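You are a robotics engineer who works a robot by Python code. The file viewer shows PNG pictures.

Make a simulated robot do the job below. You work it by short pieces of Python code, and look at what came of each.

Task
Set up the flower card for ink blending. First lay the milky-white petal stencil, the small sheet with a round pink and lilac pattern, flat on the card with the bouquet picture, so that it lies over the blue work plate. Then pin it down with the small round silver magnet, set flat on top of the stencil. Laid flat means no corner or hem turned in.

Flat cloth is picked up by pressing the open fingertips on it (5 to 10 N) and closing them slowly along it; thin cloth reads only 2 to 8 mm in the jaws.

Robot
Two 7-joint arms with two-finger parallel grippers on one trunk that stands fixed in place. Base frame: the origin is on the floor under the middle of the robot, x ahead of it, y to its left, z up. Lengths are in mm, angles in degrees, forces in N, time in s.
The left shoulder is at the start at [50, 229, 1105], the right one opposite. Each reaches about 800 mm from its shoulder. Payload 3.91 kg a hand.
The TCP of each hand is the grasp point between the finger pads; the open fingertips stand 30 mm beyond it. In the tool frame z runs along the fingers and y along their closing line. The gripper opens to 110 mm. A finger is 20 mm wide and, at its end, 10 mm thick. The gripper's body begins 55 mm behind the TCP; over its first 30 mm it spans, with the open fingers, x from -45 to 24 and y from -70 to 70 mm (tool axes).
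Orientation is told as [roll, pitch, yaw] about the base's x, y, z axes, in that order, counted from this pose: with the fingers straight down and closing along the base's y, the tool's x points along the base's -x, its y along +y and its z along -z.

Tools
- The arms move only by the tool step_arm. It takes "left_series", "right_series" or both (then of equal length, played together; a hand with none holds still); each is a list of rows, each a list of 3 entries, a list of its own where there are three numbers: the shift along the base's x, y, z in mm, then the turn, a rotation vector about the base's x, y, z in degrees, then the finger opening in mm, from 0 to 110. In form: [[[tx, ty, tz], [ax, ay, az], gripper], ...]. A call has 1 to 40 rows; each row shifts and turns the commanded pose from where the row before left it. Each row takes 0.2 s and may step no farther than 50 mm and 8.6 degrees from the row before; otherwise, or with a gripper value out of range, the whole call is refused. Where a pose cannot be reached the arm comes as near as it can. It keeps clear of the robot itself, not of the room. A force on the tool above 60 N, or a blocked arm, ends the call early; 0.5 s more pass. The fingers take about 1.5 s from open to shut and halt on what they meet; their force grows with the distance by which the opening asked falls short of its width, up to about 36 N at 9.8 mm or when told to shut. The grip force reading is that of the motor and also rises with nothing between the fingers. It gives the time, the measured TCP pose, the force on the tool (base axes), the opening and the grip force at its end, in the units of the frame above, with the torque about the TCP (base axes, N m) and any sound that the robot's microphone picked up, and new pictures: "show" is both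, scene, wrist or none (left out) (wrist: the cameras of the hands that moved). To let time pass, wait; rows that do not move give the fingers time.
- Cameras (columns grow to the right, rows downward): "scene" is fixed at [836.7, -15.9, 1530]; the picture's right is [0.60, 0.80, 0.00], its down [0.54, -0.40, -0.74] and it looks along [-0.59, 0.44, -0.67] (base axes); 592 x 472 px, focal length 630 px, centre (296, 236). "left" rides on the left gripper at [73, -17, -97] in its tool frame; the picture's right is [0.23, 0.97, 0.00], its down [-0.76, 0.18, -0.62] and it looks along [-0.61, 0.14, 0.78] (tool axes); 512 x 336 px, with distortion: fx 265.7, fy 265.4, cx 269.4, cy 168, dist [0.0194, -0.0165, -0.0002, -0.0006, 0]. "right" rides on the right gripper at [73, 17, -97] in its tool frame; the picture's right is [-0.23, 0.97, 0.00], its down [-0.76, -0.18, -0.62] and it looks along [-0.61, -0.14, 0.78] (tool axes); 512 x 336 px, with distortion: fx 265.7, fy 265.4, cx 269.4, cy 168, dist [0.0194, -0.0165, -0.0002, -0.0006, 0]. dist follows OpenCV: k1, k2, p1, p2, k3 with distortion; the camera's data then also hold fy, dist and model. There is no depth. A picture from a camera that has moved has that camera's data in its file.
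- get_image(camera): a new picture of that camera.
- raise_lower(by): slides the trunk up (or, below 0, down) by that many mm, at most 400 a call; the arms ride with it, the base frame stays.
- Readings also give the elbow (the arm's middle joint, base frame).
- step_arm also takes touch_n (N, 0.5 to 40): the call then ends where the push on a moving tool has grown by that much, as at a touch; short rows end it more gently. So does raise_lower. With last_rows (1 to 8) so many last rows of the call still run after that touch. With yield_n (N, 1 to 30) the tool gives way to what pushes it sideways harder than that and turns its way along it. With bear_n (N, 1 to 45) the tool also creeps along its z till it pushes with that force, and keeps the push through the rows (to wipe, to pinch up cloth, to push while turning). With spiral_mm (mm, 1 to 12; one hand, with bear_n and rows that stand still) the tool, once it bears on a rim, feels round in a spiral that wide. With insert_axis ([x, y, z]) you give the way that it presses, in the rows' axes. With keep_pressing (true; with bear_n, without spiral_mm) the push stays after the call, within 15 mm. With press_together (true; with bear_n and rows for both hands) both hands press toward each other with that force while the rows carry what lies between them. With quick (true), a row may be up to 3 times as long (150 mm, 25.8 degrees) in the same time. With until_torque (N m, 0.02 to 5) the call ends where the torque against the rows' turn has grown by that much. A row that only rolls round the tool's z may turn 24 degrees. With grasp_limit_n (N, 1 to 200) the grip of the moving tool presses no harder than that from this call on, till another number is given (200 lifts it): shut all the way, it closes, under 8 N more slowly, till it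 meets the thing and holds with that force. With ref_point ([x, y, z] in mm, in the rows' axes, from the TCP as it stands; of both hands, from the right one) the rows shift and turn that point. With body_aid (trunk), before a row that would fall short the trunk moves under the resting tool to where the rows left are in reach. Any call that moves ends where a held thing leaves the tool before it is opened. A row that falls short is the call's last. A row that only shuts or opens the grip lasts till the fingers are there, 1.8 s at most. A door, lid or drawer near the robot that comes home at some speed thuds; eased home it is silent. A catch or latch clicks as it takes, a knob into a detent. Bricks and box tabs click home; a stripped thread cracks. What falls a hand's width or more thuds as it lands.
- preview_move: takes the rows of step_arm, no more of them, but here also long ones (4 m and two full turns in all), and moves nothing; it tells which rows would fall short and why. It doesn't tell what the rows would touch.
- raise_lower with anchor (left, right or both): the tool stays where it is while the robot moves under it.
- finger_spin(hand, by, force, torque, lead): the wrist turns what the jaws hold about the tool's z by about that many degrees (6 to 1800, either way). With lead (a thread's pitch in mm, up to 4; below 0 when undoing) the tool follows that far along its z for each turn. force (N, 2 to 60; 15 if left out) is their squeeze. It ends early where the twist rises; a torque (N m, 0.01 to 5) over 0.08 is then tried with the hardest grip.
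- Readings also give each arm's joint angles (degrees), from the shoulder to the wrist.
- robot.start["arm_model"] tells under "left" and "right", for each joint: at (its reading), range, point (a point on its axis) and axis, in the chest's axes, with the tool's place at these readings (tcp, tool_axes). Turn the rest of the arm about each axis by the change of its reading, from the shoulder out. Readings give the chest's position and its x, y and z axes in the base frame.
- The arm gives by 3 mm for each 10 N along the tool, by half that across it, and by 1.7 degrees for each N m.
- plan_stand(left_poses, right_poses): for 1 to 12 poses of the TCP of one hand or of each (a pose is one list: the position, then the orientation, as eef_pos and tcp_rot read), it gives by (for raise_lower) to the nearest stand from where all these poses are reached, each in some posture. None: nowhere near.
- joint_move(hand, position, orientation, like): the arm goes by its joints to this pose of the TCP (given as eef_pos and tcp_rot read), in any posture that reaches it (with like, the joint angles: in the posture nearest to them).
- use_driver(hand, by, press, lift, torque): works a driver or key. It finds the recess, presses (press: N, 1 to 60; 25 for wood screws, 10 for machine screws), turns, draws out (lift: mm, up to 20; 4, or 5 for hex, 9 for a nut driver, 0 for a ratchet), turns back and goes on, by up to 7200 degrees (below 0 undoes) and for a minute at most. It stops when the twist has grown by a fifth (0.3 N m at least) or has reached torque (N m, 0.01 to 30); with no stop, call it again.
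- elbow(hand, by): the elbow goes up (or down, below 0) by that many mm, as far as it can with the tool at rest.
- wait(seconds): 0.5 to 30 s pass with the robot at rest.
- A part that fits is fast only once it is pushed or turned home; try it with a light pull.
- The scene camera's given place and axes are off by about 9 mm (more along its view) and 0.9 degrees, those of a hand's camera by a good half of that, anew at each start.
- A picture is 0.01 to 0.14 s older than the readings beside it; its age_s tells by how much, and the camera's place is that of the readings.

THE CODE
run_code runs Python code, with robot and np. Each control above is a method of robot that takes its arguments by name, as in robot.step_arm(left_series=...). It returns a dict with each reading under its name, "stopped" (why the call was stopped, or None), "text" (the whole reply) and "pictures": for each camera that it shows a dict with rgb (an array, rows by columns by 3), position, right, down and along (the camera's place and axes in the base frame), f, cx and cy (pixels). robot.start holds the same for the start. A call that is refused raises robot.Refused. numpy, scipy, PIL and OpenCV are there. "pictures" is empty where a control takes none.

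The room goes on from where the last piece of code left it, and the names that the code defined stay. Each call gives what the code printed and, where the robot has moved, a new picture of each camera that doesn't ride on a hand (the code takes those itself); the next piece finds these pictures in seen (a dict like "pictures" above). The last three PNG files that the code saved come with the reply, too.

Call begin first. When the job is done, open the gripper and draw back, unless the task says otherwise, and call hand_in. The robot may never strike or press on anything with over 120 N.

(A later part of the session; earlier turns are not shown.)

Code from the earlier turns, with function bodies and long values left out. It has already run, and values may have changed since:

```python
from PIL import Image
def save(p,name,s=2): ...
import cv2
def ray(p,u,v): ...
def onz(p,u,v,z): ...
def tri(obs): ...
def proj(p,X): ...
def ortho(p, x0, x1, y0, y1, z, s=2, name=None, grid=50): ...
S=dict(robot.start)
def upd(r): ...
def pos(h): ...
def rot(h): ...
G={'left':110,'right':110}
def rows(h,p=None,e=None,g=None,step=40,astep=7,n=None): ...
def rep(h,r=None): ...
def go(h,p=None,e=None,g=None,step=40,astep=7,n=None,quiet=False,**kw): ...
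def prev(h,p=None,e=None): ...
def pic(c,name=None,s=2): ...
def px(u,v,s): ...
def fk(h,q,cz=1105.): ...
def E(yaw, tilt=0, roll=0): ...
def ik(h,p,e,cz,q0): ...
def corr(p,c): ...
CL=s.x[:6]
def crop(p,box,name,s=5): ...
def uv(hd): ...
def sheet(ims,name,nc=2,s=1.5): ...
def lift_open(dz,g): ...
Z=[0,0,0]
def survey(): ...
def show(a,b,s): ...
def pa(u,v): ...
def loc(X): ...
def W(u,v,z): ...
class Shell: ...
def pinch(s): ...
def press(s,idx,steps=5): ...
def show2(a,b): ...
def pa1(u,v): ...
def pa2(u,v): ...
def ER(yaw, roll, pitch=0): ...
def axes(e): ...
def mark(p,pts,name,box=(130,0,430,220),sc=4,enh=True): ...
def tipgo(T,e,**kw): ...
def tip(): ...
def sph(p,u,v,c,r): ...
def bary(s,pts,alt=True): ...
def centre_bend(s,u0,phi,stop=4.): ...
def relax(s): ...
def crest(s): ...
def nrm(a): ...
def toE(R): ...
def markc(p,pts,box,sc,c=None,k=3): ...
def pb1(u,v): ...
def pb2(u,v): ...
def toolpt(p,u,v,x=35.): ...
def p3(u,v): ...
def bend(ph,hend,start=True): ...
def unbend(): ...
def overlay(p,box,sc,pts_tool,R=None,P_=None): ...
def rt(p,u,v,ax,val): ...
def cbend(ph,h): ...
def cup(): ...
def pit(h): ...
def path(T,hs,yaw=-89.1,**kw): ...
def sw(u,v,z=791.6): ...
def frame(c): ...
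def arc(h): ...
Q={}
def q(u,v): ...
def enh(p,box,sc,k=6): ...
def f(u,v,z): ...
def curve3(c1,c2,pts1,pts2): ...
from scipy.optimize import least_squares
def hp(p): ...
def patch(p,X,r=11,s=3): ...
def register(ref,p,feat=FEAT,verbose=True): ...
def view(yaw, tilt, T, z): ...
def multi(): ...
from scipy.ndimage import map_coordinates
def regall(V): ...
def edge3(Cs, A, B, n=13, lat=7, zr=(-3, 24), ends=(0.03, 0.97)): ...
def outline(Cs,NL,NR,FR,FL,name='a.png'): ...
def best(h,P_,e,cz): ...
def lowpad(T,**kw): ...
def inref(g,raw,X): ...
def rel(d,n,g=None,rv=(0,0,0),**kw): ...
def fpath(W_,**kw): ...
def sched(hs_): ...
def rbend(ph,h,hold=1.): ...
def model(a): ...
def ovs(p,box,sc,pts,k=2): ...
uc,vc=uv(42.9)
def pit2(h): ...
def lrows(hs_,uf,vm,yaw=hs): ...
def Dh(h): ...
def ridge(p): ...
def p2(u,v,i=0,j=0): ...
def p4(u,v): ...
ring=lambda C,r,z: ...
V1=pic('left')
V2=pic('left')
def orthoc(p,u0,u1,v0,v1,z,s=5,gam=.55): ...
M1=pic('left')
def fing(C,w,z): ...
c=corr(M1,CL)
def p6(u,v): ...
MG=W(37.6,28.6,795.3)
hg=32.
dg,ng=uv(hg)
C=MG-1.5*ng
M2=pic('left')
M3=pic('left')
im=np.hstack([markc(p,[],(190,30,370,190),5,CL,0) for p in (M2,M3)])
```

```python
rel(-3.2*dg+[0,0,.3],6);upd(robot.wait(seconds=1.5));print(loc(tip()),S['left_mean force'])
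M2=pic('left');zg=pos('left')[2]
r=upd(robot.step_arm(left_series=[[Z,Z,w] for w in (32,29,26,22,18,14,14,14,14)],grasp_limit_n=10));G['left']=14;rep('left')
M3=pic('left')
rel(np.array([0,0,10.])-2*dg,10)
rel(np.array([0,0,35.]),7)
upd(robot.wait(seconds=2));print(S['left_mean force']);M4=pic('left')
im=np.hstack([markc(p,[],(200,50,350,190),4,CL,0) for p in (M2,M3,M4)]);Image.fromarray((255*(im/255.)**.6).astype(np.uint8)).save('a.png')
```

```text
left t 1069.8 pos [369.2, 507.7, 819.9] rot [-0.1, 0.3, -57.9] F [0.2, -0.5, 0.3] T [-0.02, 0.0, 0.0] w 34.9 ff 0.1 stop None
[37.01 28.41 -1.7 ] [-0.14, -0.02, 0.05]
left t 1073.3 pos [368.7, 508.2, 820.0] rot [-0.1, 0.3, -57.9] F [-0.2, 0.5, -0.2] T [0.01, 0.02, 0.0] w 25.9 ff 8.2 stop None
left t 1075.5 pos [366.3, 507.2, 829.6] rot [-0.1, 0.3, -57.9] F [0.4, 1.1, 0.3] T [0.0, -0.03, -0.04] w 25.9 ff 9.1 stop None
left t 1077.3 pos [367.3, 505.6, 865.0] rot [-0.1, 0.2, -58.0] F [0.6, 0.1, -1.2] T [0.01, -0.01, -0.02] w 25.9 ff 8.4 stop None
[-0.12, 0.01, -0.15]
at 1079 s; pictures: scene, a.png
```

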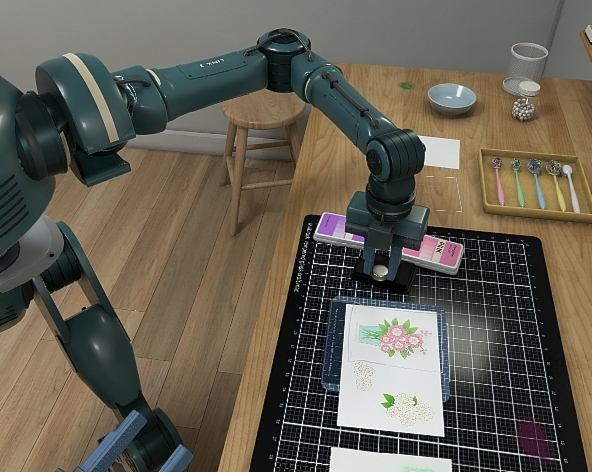

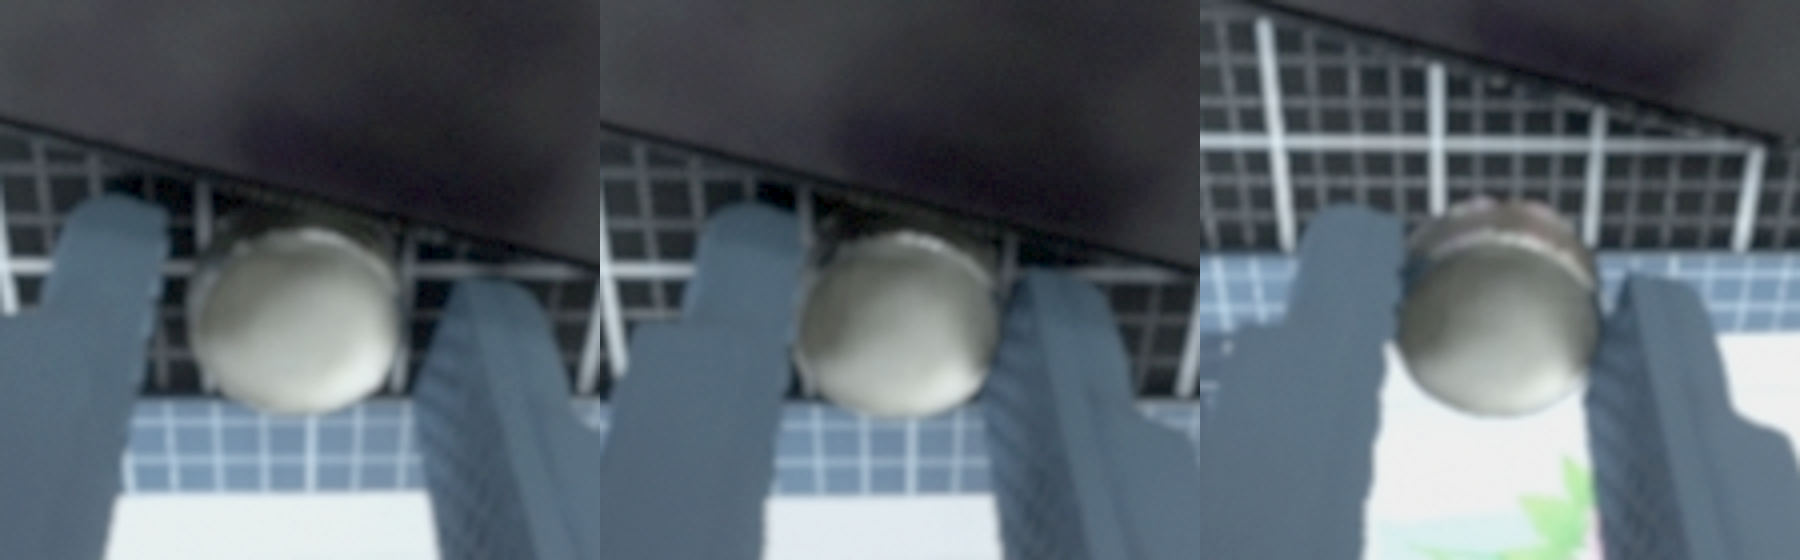

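```python
TG=W(38,-55,0)
go('left',TG+[0,0,868],E(45,0),step=10,astep=5)
go('left',TG+[0,0,838],step=3)
upd(robot.wait(seconds=6));Fb=S['left_mean force'][2];print('free',Fb)
go('left',TG+[0,0,832.5],step=.7,touch_n=1.6,quiet=True)
for i in range(7):
    upd(robot.wait(seconds=5));f_=S['left_mean force'][2]-Fb;print(pos('left').round(1),'bottom over card',round(pos('left')[2]-zg-5.1,1),'support',round(f_,2))
    if f_>.25 or pos('left')[2]<827.6: break
    upd(robot.step_arm(left_series=[[[0,0,-.25],Z,14]]*4,touch_n=1.6))
N3=pic('left')
Image.fromarray(np.array(enh(N3,(130,0,410,200),4,4))).save('a.png')
```

```text
left t 1083.9 pos [425.6, 447.0, 870.5] rot [0.1, 0.1, 44.9] F [0.4, 0.8, 0.4] T [-0.01, -0.01, 0.04] w 25.9 ff 8.2 stop None
left t 1086.4 pos [427.8, 449.3, 836.5] rot [0.0, 0.1, 44.9] F [0.5, -0.4, -0.2] T [0.0, -0.01, -0.01] w 25.9 ff 8.6 stop None
free -0.23
[424.7 445.9 832.3] bottom over card 7.3 support -0.09
[425.2 447.1 830.7] bottom over card 5.7 support 0.05
[425.3 447.1 829.8] bottom over card 4.8 support 0.1
[425.2 446.  829.4] bottom over card 4.4 support 0.14
[424.3 445.8 828.5] bottom over card 3.5 support 0.09
[424.9 446.1 826.9] bottom over card 1.9 support 0.24
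at 1130 s; pictures: scene, a.png
```

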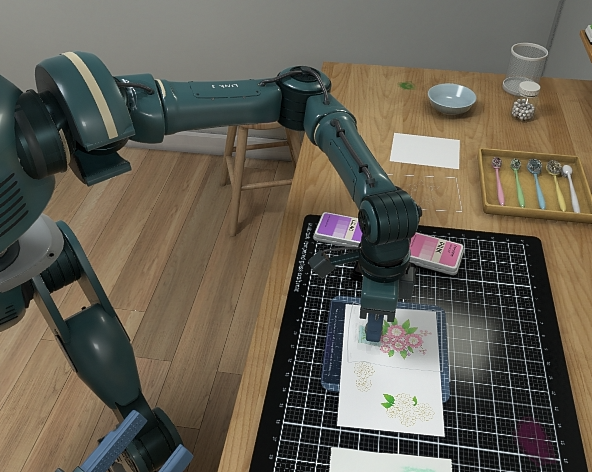

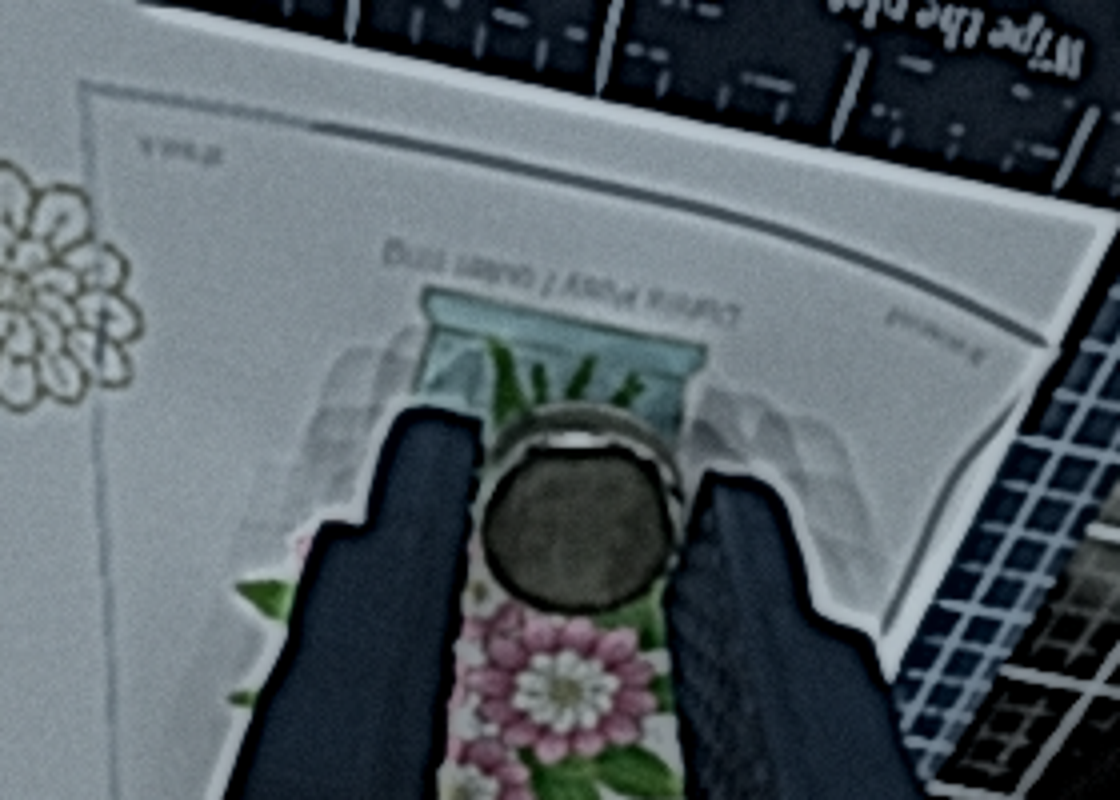

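```python
ims=[]
r=upd(robot.step_arm(left_series=[[Z,Z,w] for w in (18,21,24)],grasp_limit_n=3));G['left']=24;rep('left');ims.append(pic('left'))
r=upd(robot.step_arm(left_series=[[Z,Z,w] for w in (27,30,30)]));G['left']=30;rep('left');ims.append(pic('left'))
for t in (.5,1,2,4):
    r=upd(robot.wait(seconds=t));ims.append(pic('left'));print(S['left_mean force'],S['left_width'],[l for l in r['text'].split('\n') if 'sound' in l or 'heard' in l])
sheet([markc(p,[],(215,70,335,180),5,CL,1) for p in ims],'a.png',3,1)
```

```text
left t 1130.3 pos [424.9, 446.1, 826.9] rot [0.0, 0.1, 44.9] F [0.3, 0.3, -0.1] T [-0.01, 0.03, 0.02] w 26.2 ff 5.1 stop None
left t 1131.7 pos [424.9, 446.0, 827.0] rot [0.0, 0.1, 44.9] F [0.6, 0.6, 0.3] T [-0.01, 0.03, 0.02] w 31.0 ff 0.0 stop None
[-0.62, -0.08, 0.01] 34.0 []
[0.32, 0.03, -0.11] 29.4 []
[-0.26, -0.03, 0.1] 29.4 []
[0.07, 0.15, 0.06] 29.4 []
at 1139 s; pictures: scene, a.png
```

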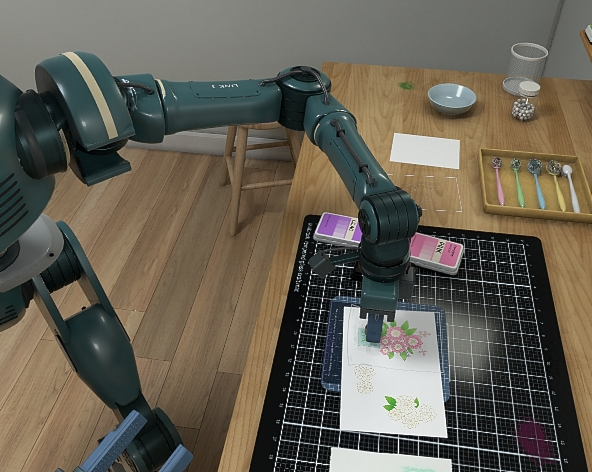

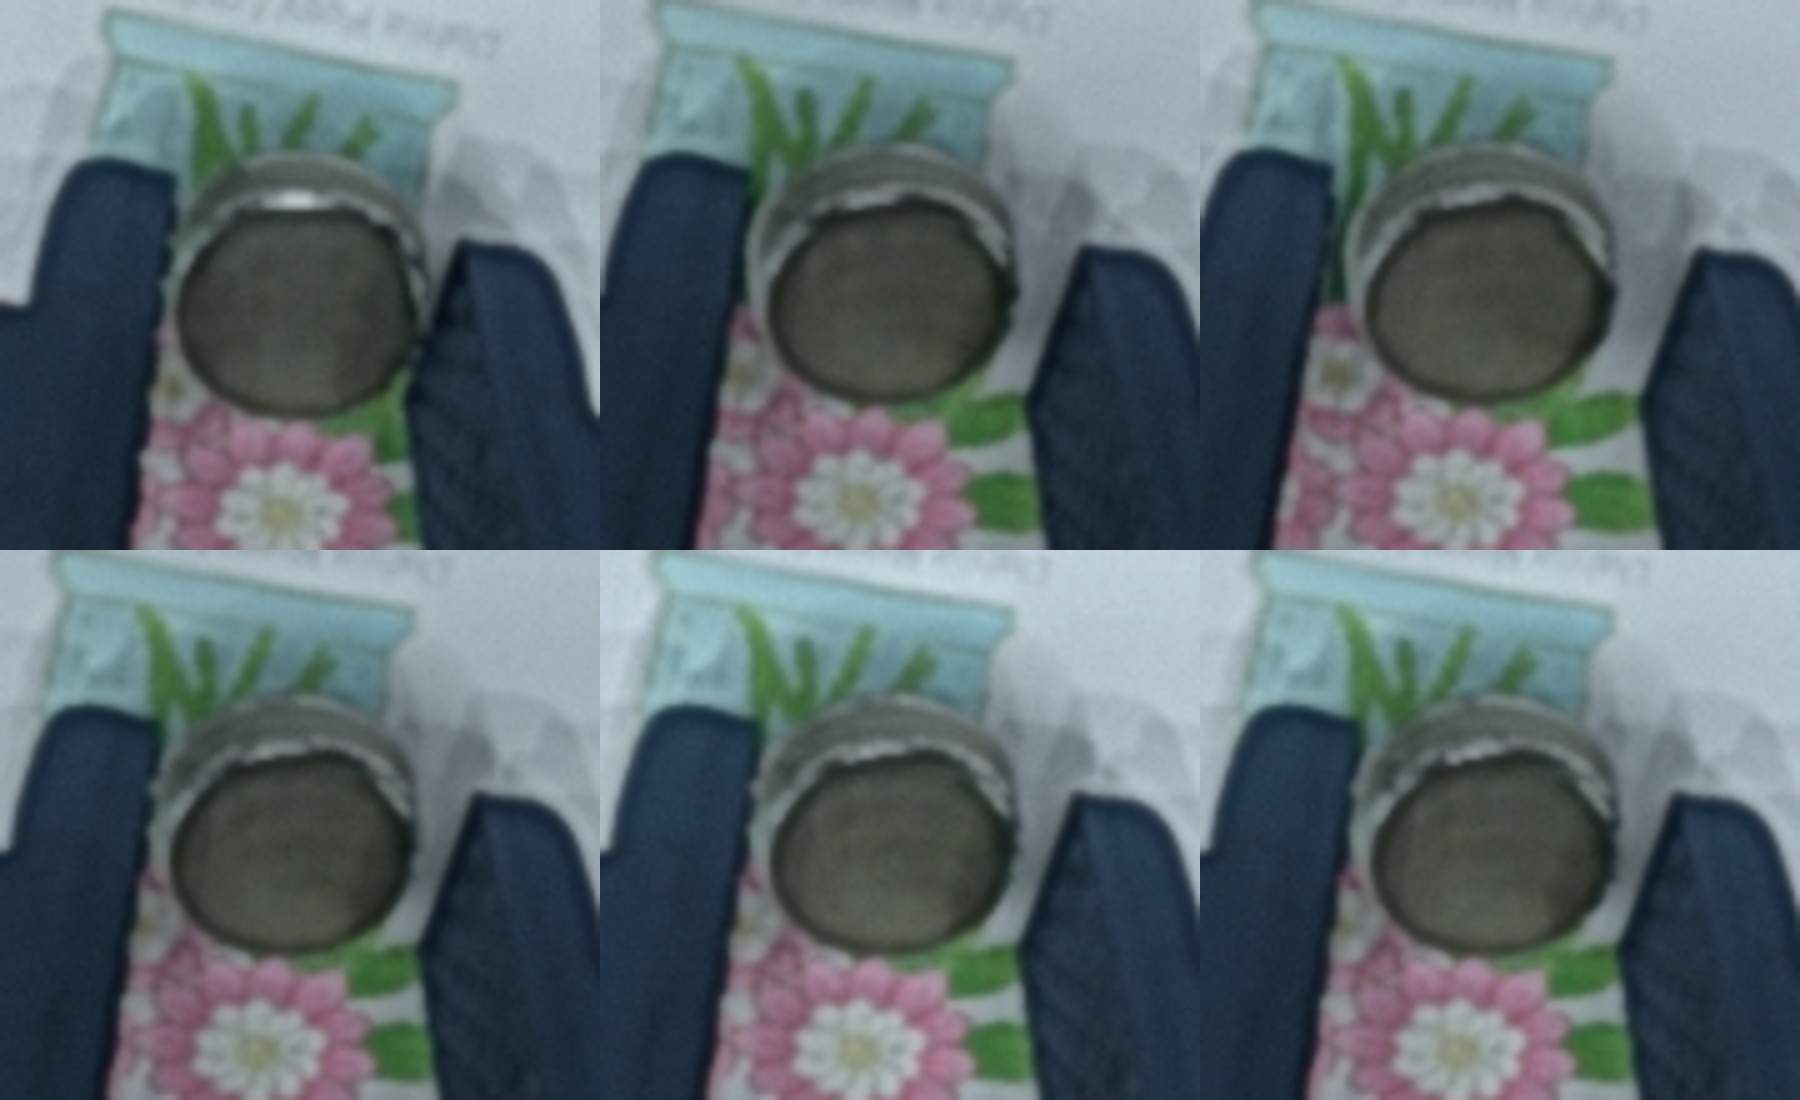

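```python
r=upd(robot.step_arm(left_series=[[Z,Z,w] for w in (34,38,42,42,42)]));G['left']=42;rep('left')
N4=pic('left')
rel(np.array([0,0,14.]),10)
rel(np.array([0,0,35.]),7)
go('left',W(-10,-64,885),E(43,10),g=110,step=12,astep=6,quiet=True);upd(robot.wait(seconds=1.5))
MV=multi();sc_=pic('scene')
Image.fromarray(np.hstack([np.array(enh(N4,(130,0,390,200),4,4)),np.array(enh(sc_,(330,280,460,394),7,3).resize((912,800)))])).save('b.png')
sheet([np.array(enh(p,(130,0,430,230),2,5)) for p in MV if p is not None],'a.png',2,1)
```

```text
left t 1140.6 pos [424.9, 446.0, 827.1] rot [0.0, 0.1, 44.9] F [-0.1, 0.3, 0.5] T [-0.02, 0.0, 0.0] w 42.3 ff 0.0 stop None
left t 1142.9 pos [426.4, 446.5, 841.4] rot [-0.1, 0.1, 44.9] F [0.4, -0.2, 0.0] T [0.0, -0.02, -0.01] w 42.3 ff 0.1 stop None
left t 1144.6 pos [424.4, 447.3, 877.8] rot [-0.1, 0.0, 44.9] F [0.2, -0.2, 0.2] T [0.0, 0.02, 0.01] w 42.3 ff 0.0 stop None
at 1163 s; pictures: scene, b.png, a.png
```

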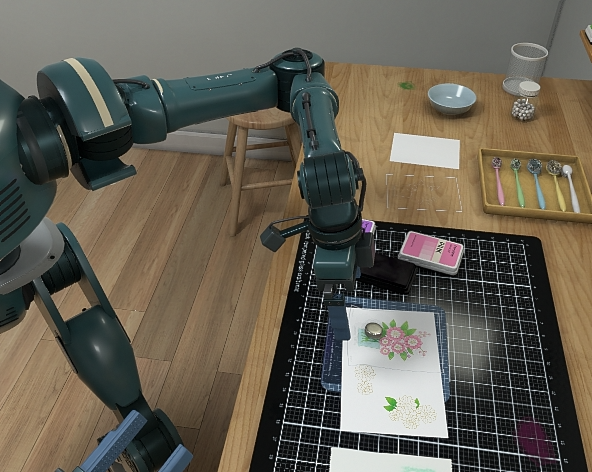

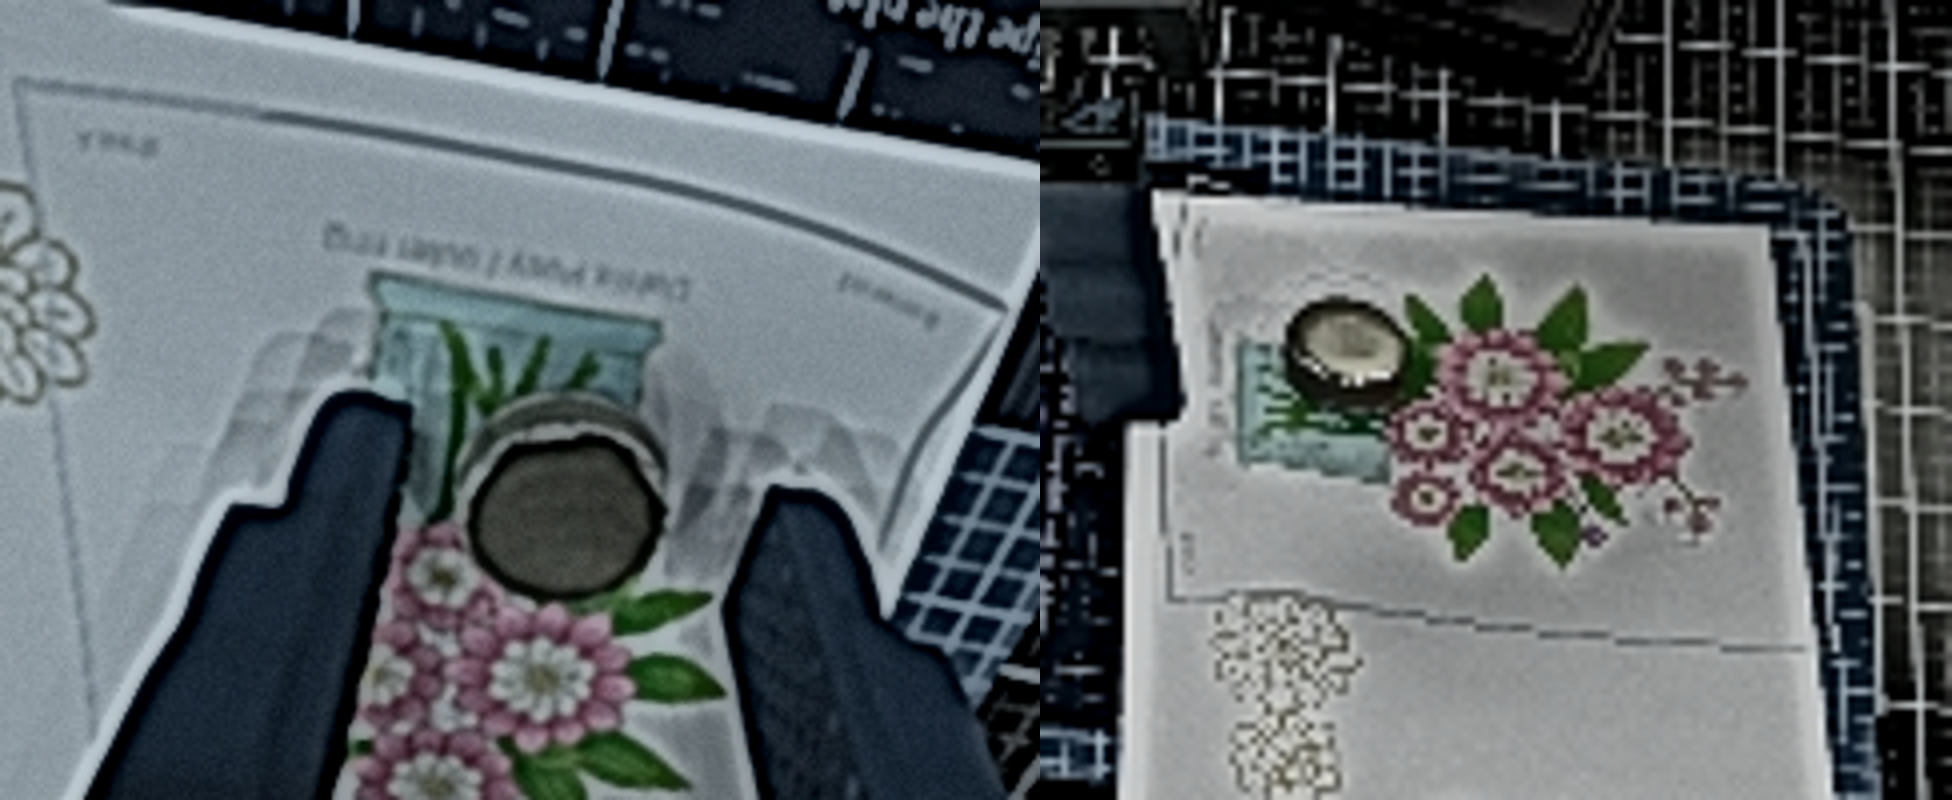

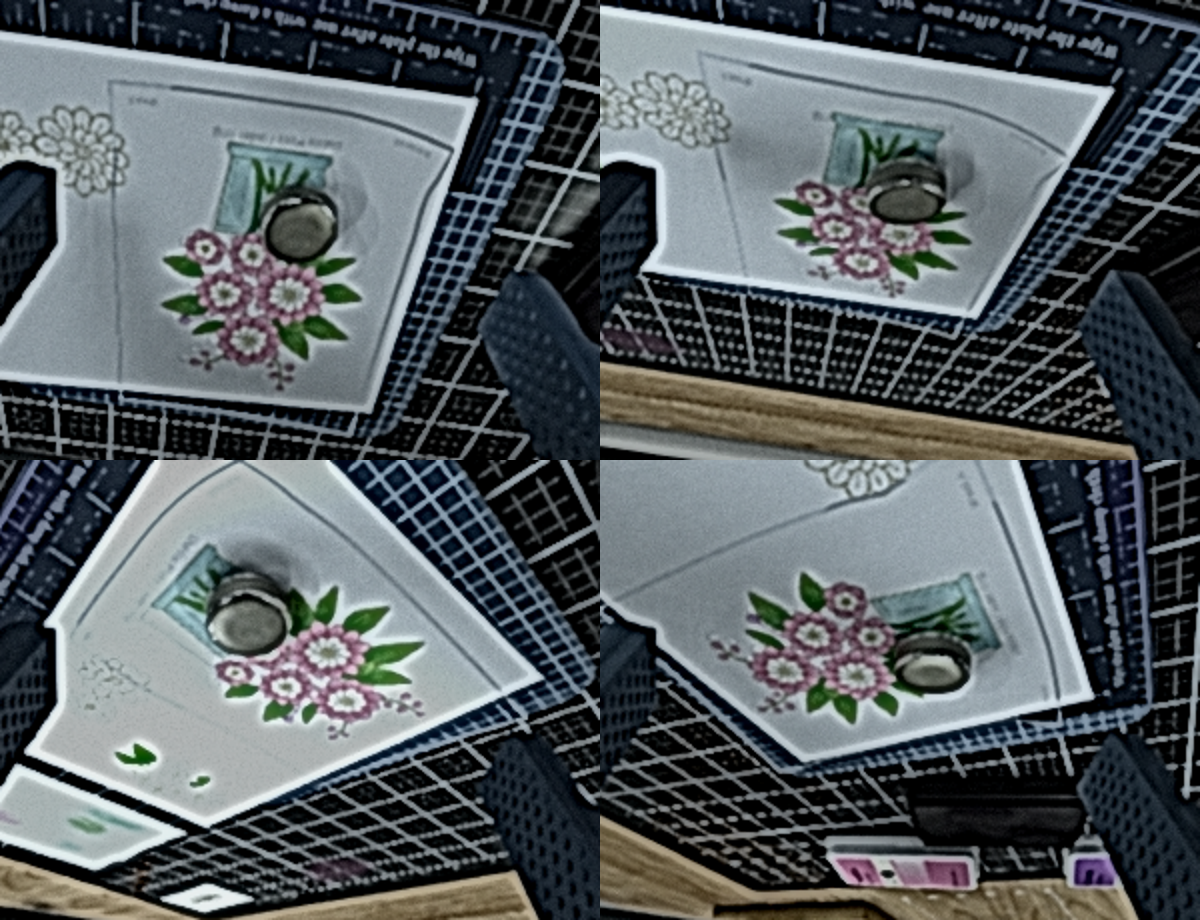

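```python
Cs=regall(MV)
for nm,obs in dict(NR=[(0,110,80,0,0),(1,700,51,0,1)],NL=[(0,451,152,0,0),(1,1068,158,0,1),(2,238,462,1,0),(3,1058,720,1,1)],FL=[(0,353,433,0,0),(1,952,337,0,1),(2,528,716,1,0)],cNL=[(0,478,99,0,0),(1,1114,88,0,1),(3,1093,698,1,1)],cFL=[(0,373,412,0,0),(1,976,317,0,1),(2,543,680,1,0),(3,799,763,1,1)],mag=[(0,300,232,0,0),(1,906,205,0,1),(2,247,630,1,0),(3,928,674,1,1)]).items():
    X,e=tri([(Cs[k],*p2(u,v,i,j)) for k,u,v,i,j in obs]);print(nm,loc(X).round(1),np.round(e,1));Q[nm]=loc(X)
Es=outline(Cs,Q['NL'][:2],Q['NR'][:2],Q['NR'][:2]+Q['FL'][:2]-Q['NL'][:2],Q['FL'][:2],'b.png')
Mc=W(Q['mag'][0],Q['mag'][1],791.6+Q['mag'][2]);ims=[]
for p in Cs:
    u0,v0=proj(p,Mc-[0,0,4])[0].round().astype(int);bx=(u0-32,v0-32,u0+32,v0+32)
    ims.append(markc(p,ring(Mc,13.3,Mc[2]-1)+ring(Mc,13.3,Mc[2]-9),bx,9,None,0))
sheet(ims,'a.png',2,1)
```

```text
NR [   8.6 -122.9   -7.9] [0.5 0.5]
NL [ -3.2 -17.3  12.1] [1.2 2.7 2.  0.4]
FL [127.1  -3.6  11.5] [0.9 1.5 0.9]
cNL [-16.   -8.8  -4.1] [1.3 1.8 1.6]
cFL [123.7   5.5   0.3] [1.7 1.2 0.8 1.8]
mag [ 35.5 -54.   10.3] [0.5 1.9 1.5 0.8]
front [ -3. -20.] [   7. -120.] z [4.5, 2.0, 1.0, -1.0, -1.5, -1.5, -1.5, -2.0, -2.5, -2.5, -3.0, -3.0, -2.0]
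right [  12. -119.] [ 135. -112.] z [2.5, 4.0, 4.0, 4.0, 2.5, 2.5, 1.5, 1.5, 1.5, 1.5, 2.0, 3.0, 4.0]
left [  1. -18.] [123.  -4.] z [12.0, 9.0, 7.5, 6.5, 6.5, 6.5, 7.0, 7.0, 8.0, 8.5, 8.5, 7.5, 3.0]
far [121.  -7.] [ 133. -107.] z [3.5, 3.5, 4.0, 3.5, 3.5, 4.0, 4.5, 4.5, 4.5, 4.0, 4.0, 4.0, 4.0]
at 1163 s; pictures: b.png, a.png
```

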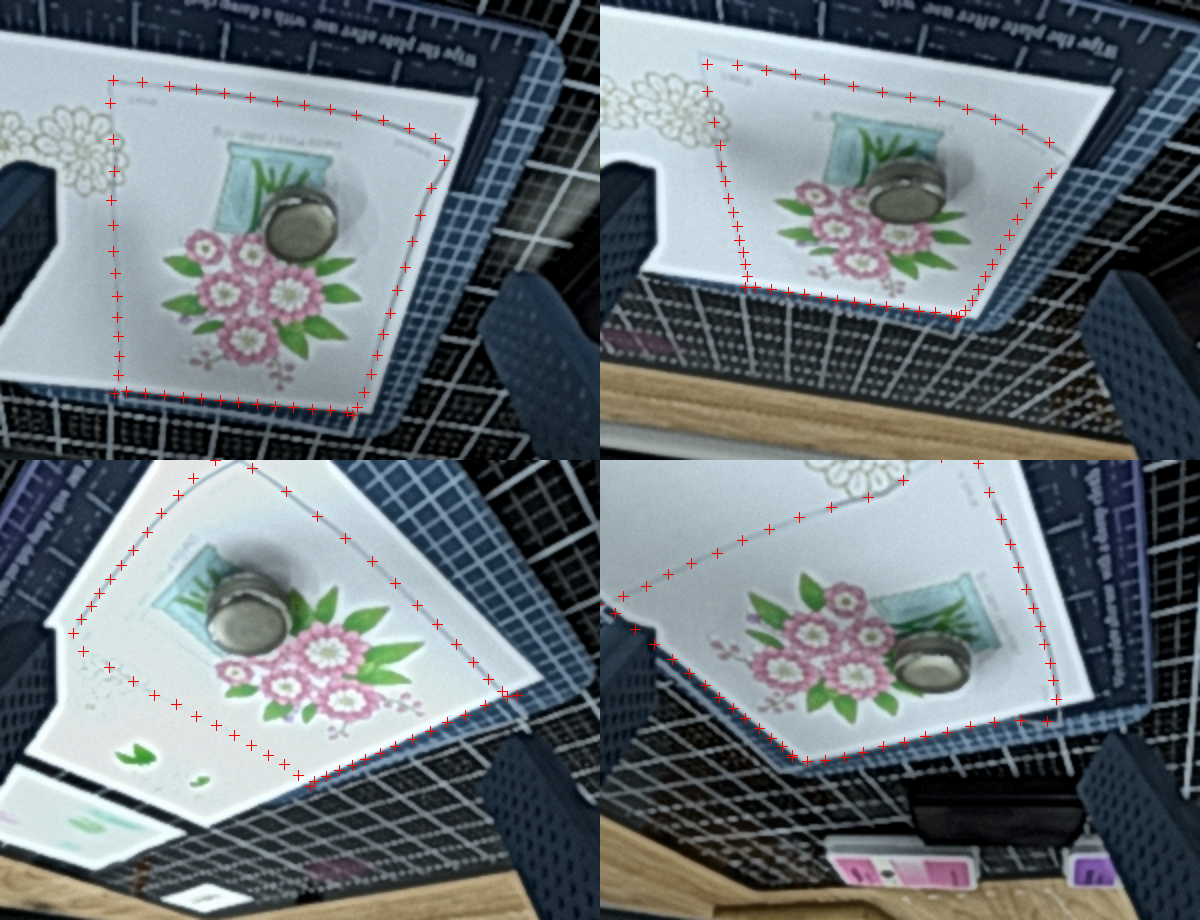

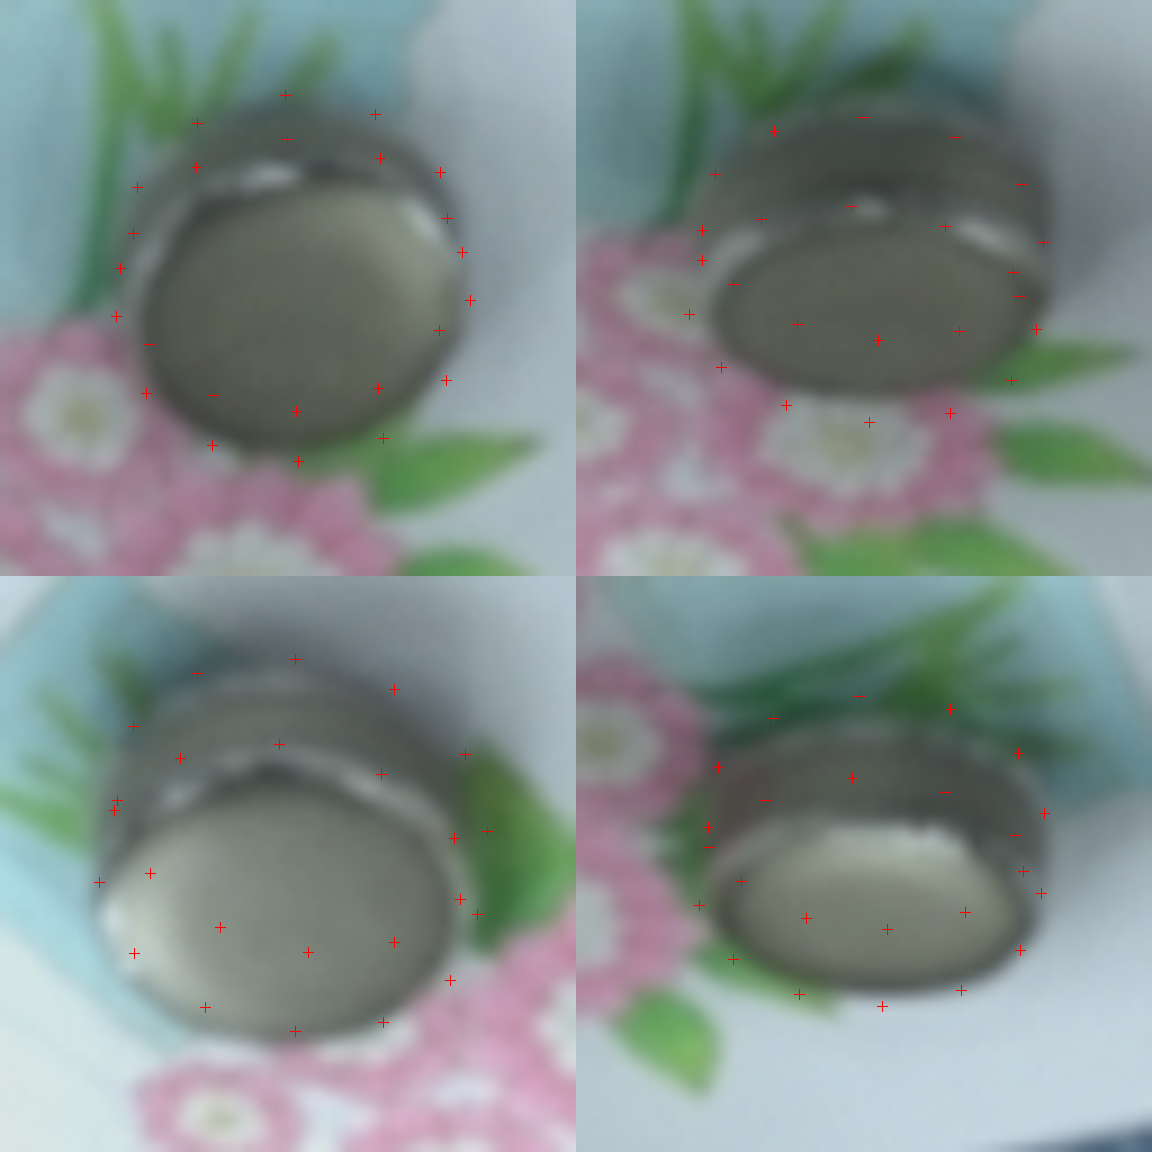

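```python
FEAT3=[(-26,-20,790.5),(-26,-45,790.5),(-26,-70,790.5),(-24,-95,790.5),(-22,-120,790.5),(75,-45,791.6),(85,-75,791.6),(65,-88,791.6),(105,-58,791.6),(88,-30,791.6),(30,-142,791.6),(118,-45,791.6),(116,-80,791.6),(-14,-8,791.),(122,4,791.),(24,-80,791.6)]
def register(ref,p,feat=FEAT3,verbose=True):
    c=np.zeros(6)
    for it in range(4):
        pc=corr(p,c);Xs=[];Us=[]
        for f_ in feat:
            X=W(*f_);ok=True
            for pp in (ref,pc):
                u_,v_=proj(pp,X)[0]
                if not(12<u_<500 and 10<v_<215): ok=False
            if not ok: continue
            a=patch(ref,X,9);b=patch(pc,X,15)
            m=cv2.matchTemplate(b,a,cv2.TM_CCOEFF_NORMED);_,mx,_,(j,i)=cv2.minMaxLoc(m)
            if mx<.7 or min(i,j)<1 or max(i,j)>=m.shape[0]-1: continue
            di=.5*(m[i-1,j]-m[i+1,j])/(m[i-1,j]-2*m[i,j]+m[i+1,j]);dj=.5*(m[i,j-1]-m[i,j+1])/(m[i,j-1]-2*m[i,j]+m[i,j+1])
            d=((i+di-18)*uc+(j+dj-18)*vc)/3;Xs.append(X);Us.append(proj(pc,X+d)[0])
        Xs=np.array(Xs);Us=np.array(Us)
        s=least_squares(lambda c:np.r_[(proj(corr(p,c),Xs)-Us).ravel(),c[:3]*.08,c[3:]*.25],c,loss='cauchy',f_scale=.5);c=s.x
    if verbose: print('reg',len(Xs),c.round(2),np.abs(s.fun[:-6]).mean().round(2),np.abs(s.fun[:-6]).max().round(2))
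    return corr(p,c)
def regall(V):
    c0=corr(V[0],CL);return [c0]+[register(c0,corr(p,CL)) for p in V[1:] if p is not None]
Cs=regall(MV)
OBS=dict(NR=[(0,110,80,0,0),(1,700,51,0,1)],NL=[(0,451,152,0,0),(1,1068,158,0,1),(2,238,462,1,0),(3,1058,720,1,1)],FL=[(0,353,433,0,0),(1,952,337,0,1),(2,528,716,1,0)],cNL=[(0,478,99,0,0),(1,1114,88,0,1),(3,1093,698,1,1)],cFL=[(0,373,412,0,0),(1,976,317,0,1),(2,543,680,1,0),(3,799,763,1,1)],mag=[(0,300,232,0,0),(1,906,205,0,1),(2,247,630,1,0),(3,928,674,1,1)])
for nm,obs in OBS.items():
    X,e=tri([(Cs[k],*p2(u,v,i,j)) for k,u,v,i,j in obs]);print(nm,loc(X).round(1),np.round(e,1));Q[nm]=loc(X)
Es=outline(Cs,Q['NL'][:2],Q['NR'][:2],Q['NR'][:2]+Q['FL'][:2]-Q['NL'][:2],Q['FL'][:2],'b.png')
```

```text
reg 10 [-0.84  0.17  0.64 -0.16  0.28 -0.03] 0.21 1.46
reg 8 [-0.25 -1.6   0.45 -0.43  0.21 -0.03] 0.09 0.26
reg 9 [-0.04  0.21  1.38 -0.28 -0.02  0.03] 0.11 0.28
NR [   6.3 -120.6   -0.2] [0.1 0.1]
NL [ -2.7 -17.9  13.2] [0.7 0.7 0.6 1.1]
FL [129.1  -3.7   9.2] [1.1 1.4 0.4]
cNL [-15.5 -10.9  -1. ] [0.  0.1 0.1]
cFL [124.3   5.2  -0.7] [1.7 0.8 0.7 1.8]
mag [ 35.6 -54.3  11.2] [0.7 0.5 0.8 0.8]
front [ -4. -21.] [   5. -118.] z [13.0, 9.5, 8.5, 7.0, 6.0, 6.5, 6.0, 6.0, 6.0, 5.5, 4.0, 2.0, 2.0]
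right [  10. -120.] [ 135. -111.] z [2.5, 3.0, 4.5, 4.0, 3.0, 2.0, 1.5, 1.0, 1.0, 1.5, 1.5, 1.5, 2.0]
left [  1. -17.] [125.  -5.] z [12.5, 8.5, 7.0, 6.5, 6.5, 6.5, 6.5, 6.5, 7.0, 7.5, 8.0, 10.5, 10.5]
far [127.  -7.] [ 138. -103.] z [-2.0, -1.0, -1.5, -1.5, -1.0, -1.0, -1.5, -1.5, -0.5, -1.0, -1.0, -1.0, -1.0]
at 1163 s; pictures: b.png
```

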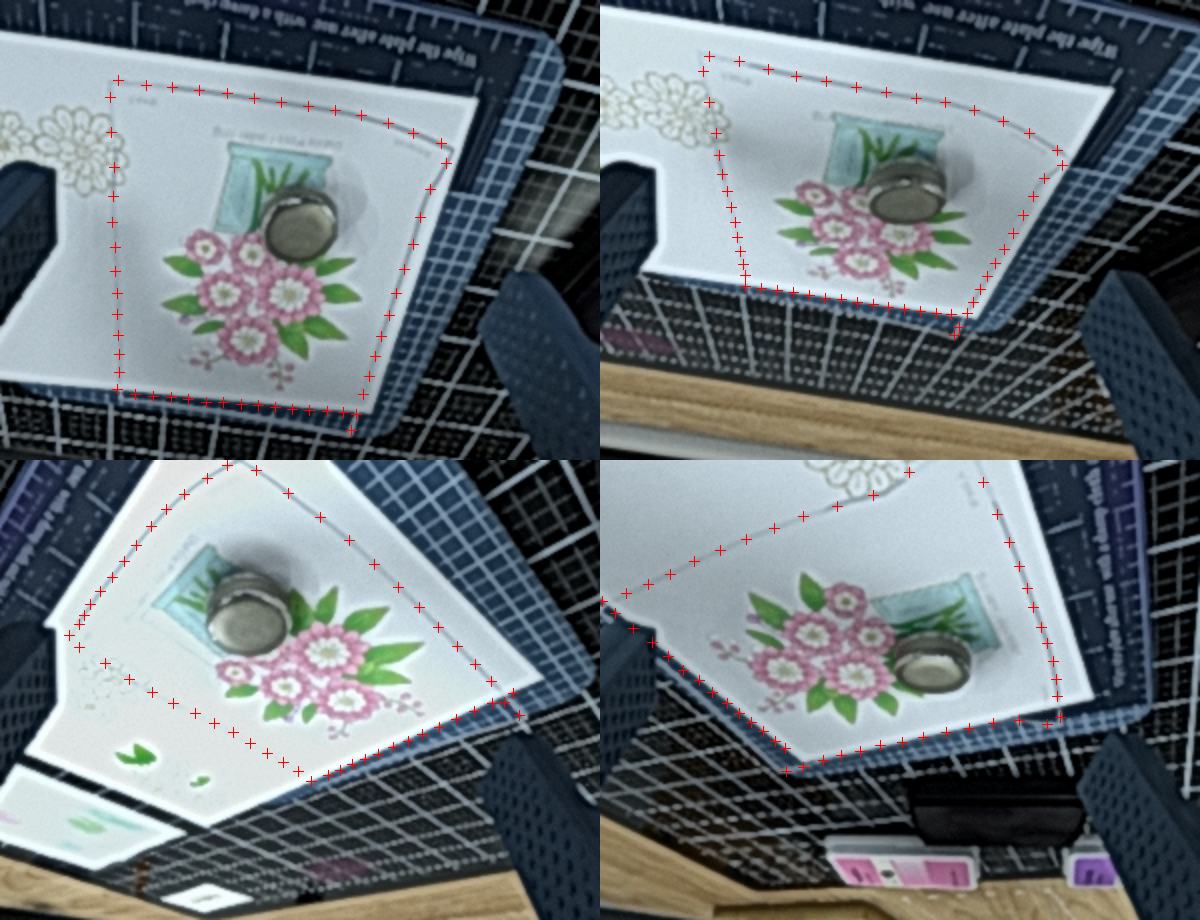

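```python
from scipy.optimize import minimize
from scipy.spatial import ConvexHull
def magpts(x,R=13.3,Hh=8.5):
    c=W(x[0],x[1],791.6+x[2]);n=np.array([0,0,1.])+np.tan(np.radians(x[3]))*uc+np.tan(np.radians(x[4]))*vc;n/=np.linalg.norm(n)
    if len(x)>5: R,Hh=x[5],x[6]
    a=np.cross(vc,n);a/=np.linalg.norm(a);b=np.cross(n,a);t=np.radians(np.arange(0,360,6));d=np.cos(t)[:,None]*a+np.sin(t)[:,None]*b
    return np.vstack([c+d*(R-dr)+n*s*(Hh/2-dz) for s in (1,-1) for dr,dz in ((0,1.1),(.35,.35),(1.1,0))])
def hull(p,x,N=90):
    U=proj(p,magpts(x));U=U[ConvexHull(U).vertices];U=np.vstack([U,U[:1]]);s=np.r_[0,np.cumsum(np.linalg.norm(np.diff(U,axis=0),axis=1))]
    t=np.linspace(0,s[-1],N,endpoint=False);Pn=np.stack([np.interp(t,s,U[:,k]) for k in (0,1)],1)
    T=np.roll(Pn,-1,0)-np.roll(Pn,1,0);Nn=np.stack([T[:,1],-T[:,0]],1);Nn/=np.linalg.norm(Nn,axis=1)[:,None]
    Nn*=np.sign(((Pn-Pn.mean(0))*Nn).sum(1))[:,None];return Pn,Nn
def magfit(Cs,x0,name='a.png',free=True):
    I=[cv2.GaussianBlur(p['rgb'].astype(np.float32),(0,0),.6) for p in Cs]
    def sc(x):
        s=0
        for k,(p,im) in enumerate(zip(Cs,I)):
            Pn,Nn=hull(p,x[:7]);Pn=Pn+x[7+2*k:9+2*k];f=lambda Q_:np.stack([map_coordinates(im[...,c],[Q_[:,1],Q_[:,0]],order=1) for c in range(3)],1)
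            d=f(Pn+Nn*.9)-f(Pn-Nn*.9);s+=np.sqrt(np.linalg.norm(d,axis=1)+4).mean()
        return -s+.03*(x[7:]**2).sum()
    res=[]
    for t0 in [(0,0),(7,0),(0,7),(7,7),(-5,-5)]:
        r_=minimize(sc,np.r_[x0,t0,13.3,8.5,np.zeros(2*len(Cs))],method='Powell',options=dict(xtol=.03,ftol=1e-4,maxfev=2500,direc=np.diag([.5,.5,.5,2,2,.3,.5]+[.3]*(2*len(Cs)))));res.append((r_.fun,r_.x));print(round(r_.fun,2),r_.x[:7].round(1))
    x=min(res,key=lambda a:a[0])[1];ims=[]
    for k,p in enumerate(Cs):
        Pn=hull(p,x[:7],36)[0]+x[7+2*k:9+2*k];u0,v0=Pn.mean(0).round().astype(int);im=markc(p,[],(u0-30,v0-30,u0+30,v0+30),8,None,0)
        for a in Pn: cv2.circle(im,tuple(((a-[u0-30,v0-30]+.5)*8).astype(int).tolist()),2,(255,0,0),-1)
        ims.append(im)
    sheet(ims,name,2,1);return x
xm=magfit(Cs,[35.6,-54.3,7])
```

```text
-25.39 [ 34.8 -54.4   6.5   3.    9.1  13.   10.1]
-24.84 [ 35.2 -54.4   7.    7.1   6.6  13.1   9. ]
-25.38 [ 34.8 -54.4   6.5   3.2   9.3  13.   10.2]
-24.84 [ 35.1 -54.4   7.2   7.1   6.7  13.1   9.1]
-25.57 [ 34.6 -54.4   5.7  -1.7  14.   13.1  11.6]
at 1163 s; pictures: a.png
```

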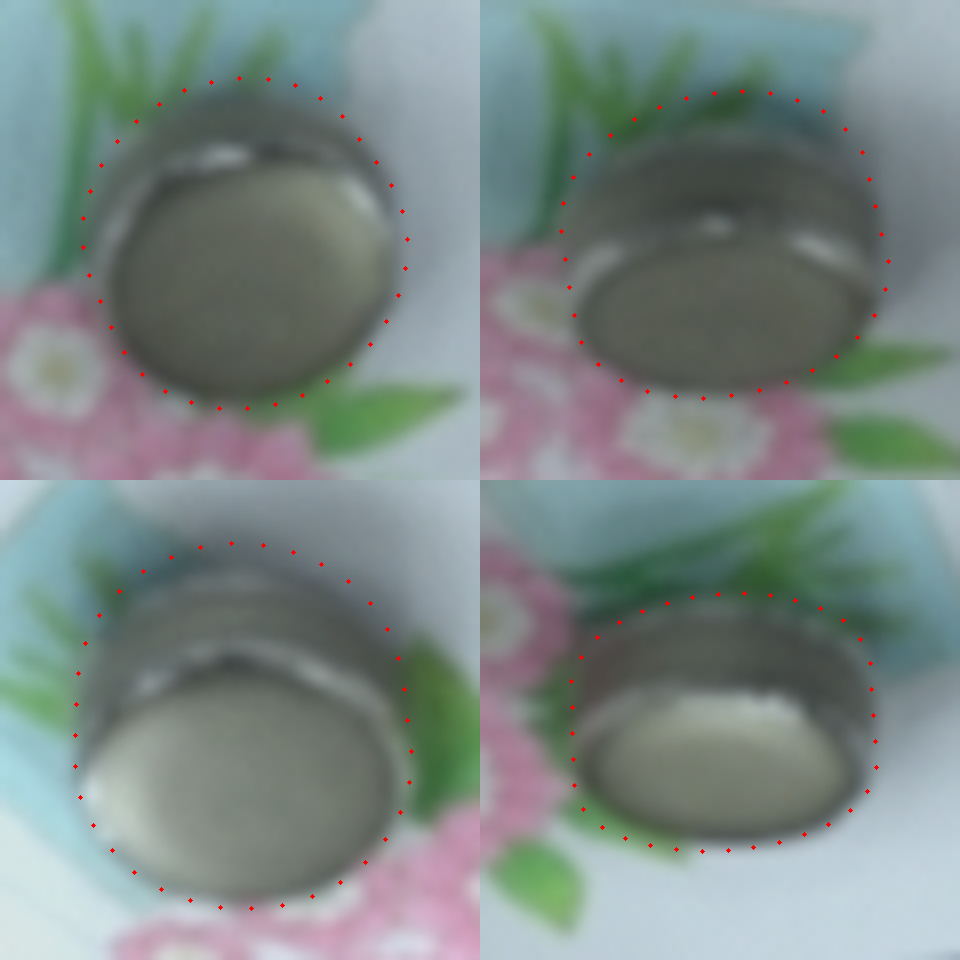

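```python
def magviews(Mc,yaws=(43,-25,110),tilt=32):
    out=[]
    for yaw in yaws:
        e=E(yaw,tilt);R=axes(e);p=Mc-R@np.array([8,0,52.]);p[2]=max(p[2],850)
        go('left',Mc*[1,1,0]+[0,0,885],E((yaw+float(S['left_tcp_rot'][2]))/2,10),g=110,step=14,astep=6,quiet=True)
        t=robot.preview_move(left_series=rows('left',p,e))['text']
        if 'every row' not in t: print(yaw,t[:150]);continue
        go('left',p+[0,0,15],e,step=12,astep=6,quiet=True);go('left',p,e,step=5,quiet=True,touch_n=3);upd(robot.wait(seconds=.8));out.append(pic('left'))
    go('left',Mc*[1,1,0]+[0,0,890],E(70,10),step=12,astep=6,quiet=True)
    return out
def magfit(Cs,x0,name='a.png',Hh=8.8):
    I=[cv2.GaussianBlur(p['rgb'].astype(np.float32),(0,0),.6) for p in Cs]
    def parts(p,x):
        Pn,Nn=hull(p,np.r_[x[:6],Hh]);c=W(x[0],x[1],791.6+x[2]);up=proj(p,c+[0,0,3])[0]-proj(p,c)[0];up/=np.linalg.norm(up)
        w=np.clip((Nn@up+.45)/.3,0,1);return Pn,Nn,w
    def sc(x):
        s=0
        for k,(p,im) in enumerate(zip(Cs,I)):
            Pn,Nn,w=parts(p,x);Pn=Pn+x[6+2*k:8+2*k];f=lambda Q_:np.stack([map_coordinates(im[...,c],[Q_[:,1],Q_[:,0]],order=1) for c in range(3)],1)
            d=(f(Pn+Nn*.9)-f(Pn-Nn*.9)).sum(1);s+=(w*np.sign(d)*np.sqrt(np.abs(d))).sum()/w.sum()
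        return -s+.01*(x[6:]**2).sum()
    res=[]
    for t0 in [(0,0),(7,0),(0,7),(7,7),(-5,-5)]:
        x_=np.r_[x0,t0,13.2,np.zeros(2*len(Cs))]
        for k,p in enumerate(Cs):
            g=[(a,b) for a in range(-6,7) for b in range(-6,7)] if not res else [tuple(res[0][1][6+2*k:8+2*k])]
            def tr(o): y=x_.copy();y[6+2*k:8+2*k]=o;return sc(y)
            x_[6+2*k:8+2*k]=min(g,key=tr)
        r_=minimize(sc,x_,method='L-BFGS-B',options=dict(eps=.02,maxiter=60));r_=minimize(sc,r_.x,method='Nelder-Mead',options=dict(maxfev=900,initial_simplex=np.vstack([r_.x,r_.x+np.diag([.3,.3,.3,2,2,.2]+[.3]*(2*len(Cs)))])));res.append((r_.fun,r_.x));print(round(r_.fun,2),r_.x[:6].round(1))
    x=min(res,key=lambda a:a[0])[1];ims=[]
    for k,p in enumerate(Cs):
        Pn=hull(p,np.r_[x[:6],Hh],36)[0]+x[6+2*k:8+2*k];u0,v0=Pn.mean(0).round().astype(int);im=markc(p,[],(u0-35,v0-35,u0+35,v0+35),8,None,0)
        for a in Pn: cv2.circle(im,tuple(((a-[u0-35,v0-35]+.5)*8).astype(int).tolist()),2,(255,0,0),-1)
        ims.append(im)
    sheet(ims,name,3,1);return x
Mc=W(35.5,-54.4,799)
MW=magviews(Mc)
xm=magfit([corr(p,CL) for p in MW],[36,-54.4,7])
```

```text
-27.16 [ 34.8 -54.8   7.5   2.8  11.1  12.6]
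-26.6 [ 36.3 -55.6   6.    8.7   6.7  14.2]
-27.15 [ 34.9 -54.8   7.3   1.8  10.3  12.6]
-26.64 [ 36.5 -55.6   6.3   6.1   9.9  13.9]
-25.22 [ 35.  -56.6   5.8  -0.4  -4.1  14.6]
at 1182 s; pictures: scene, a.png
```

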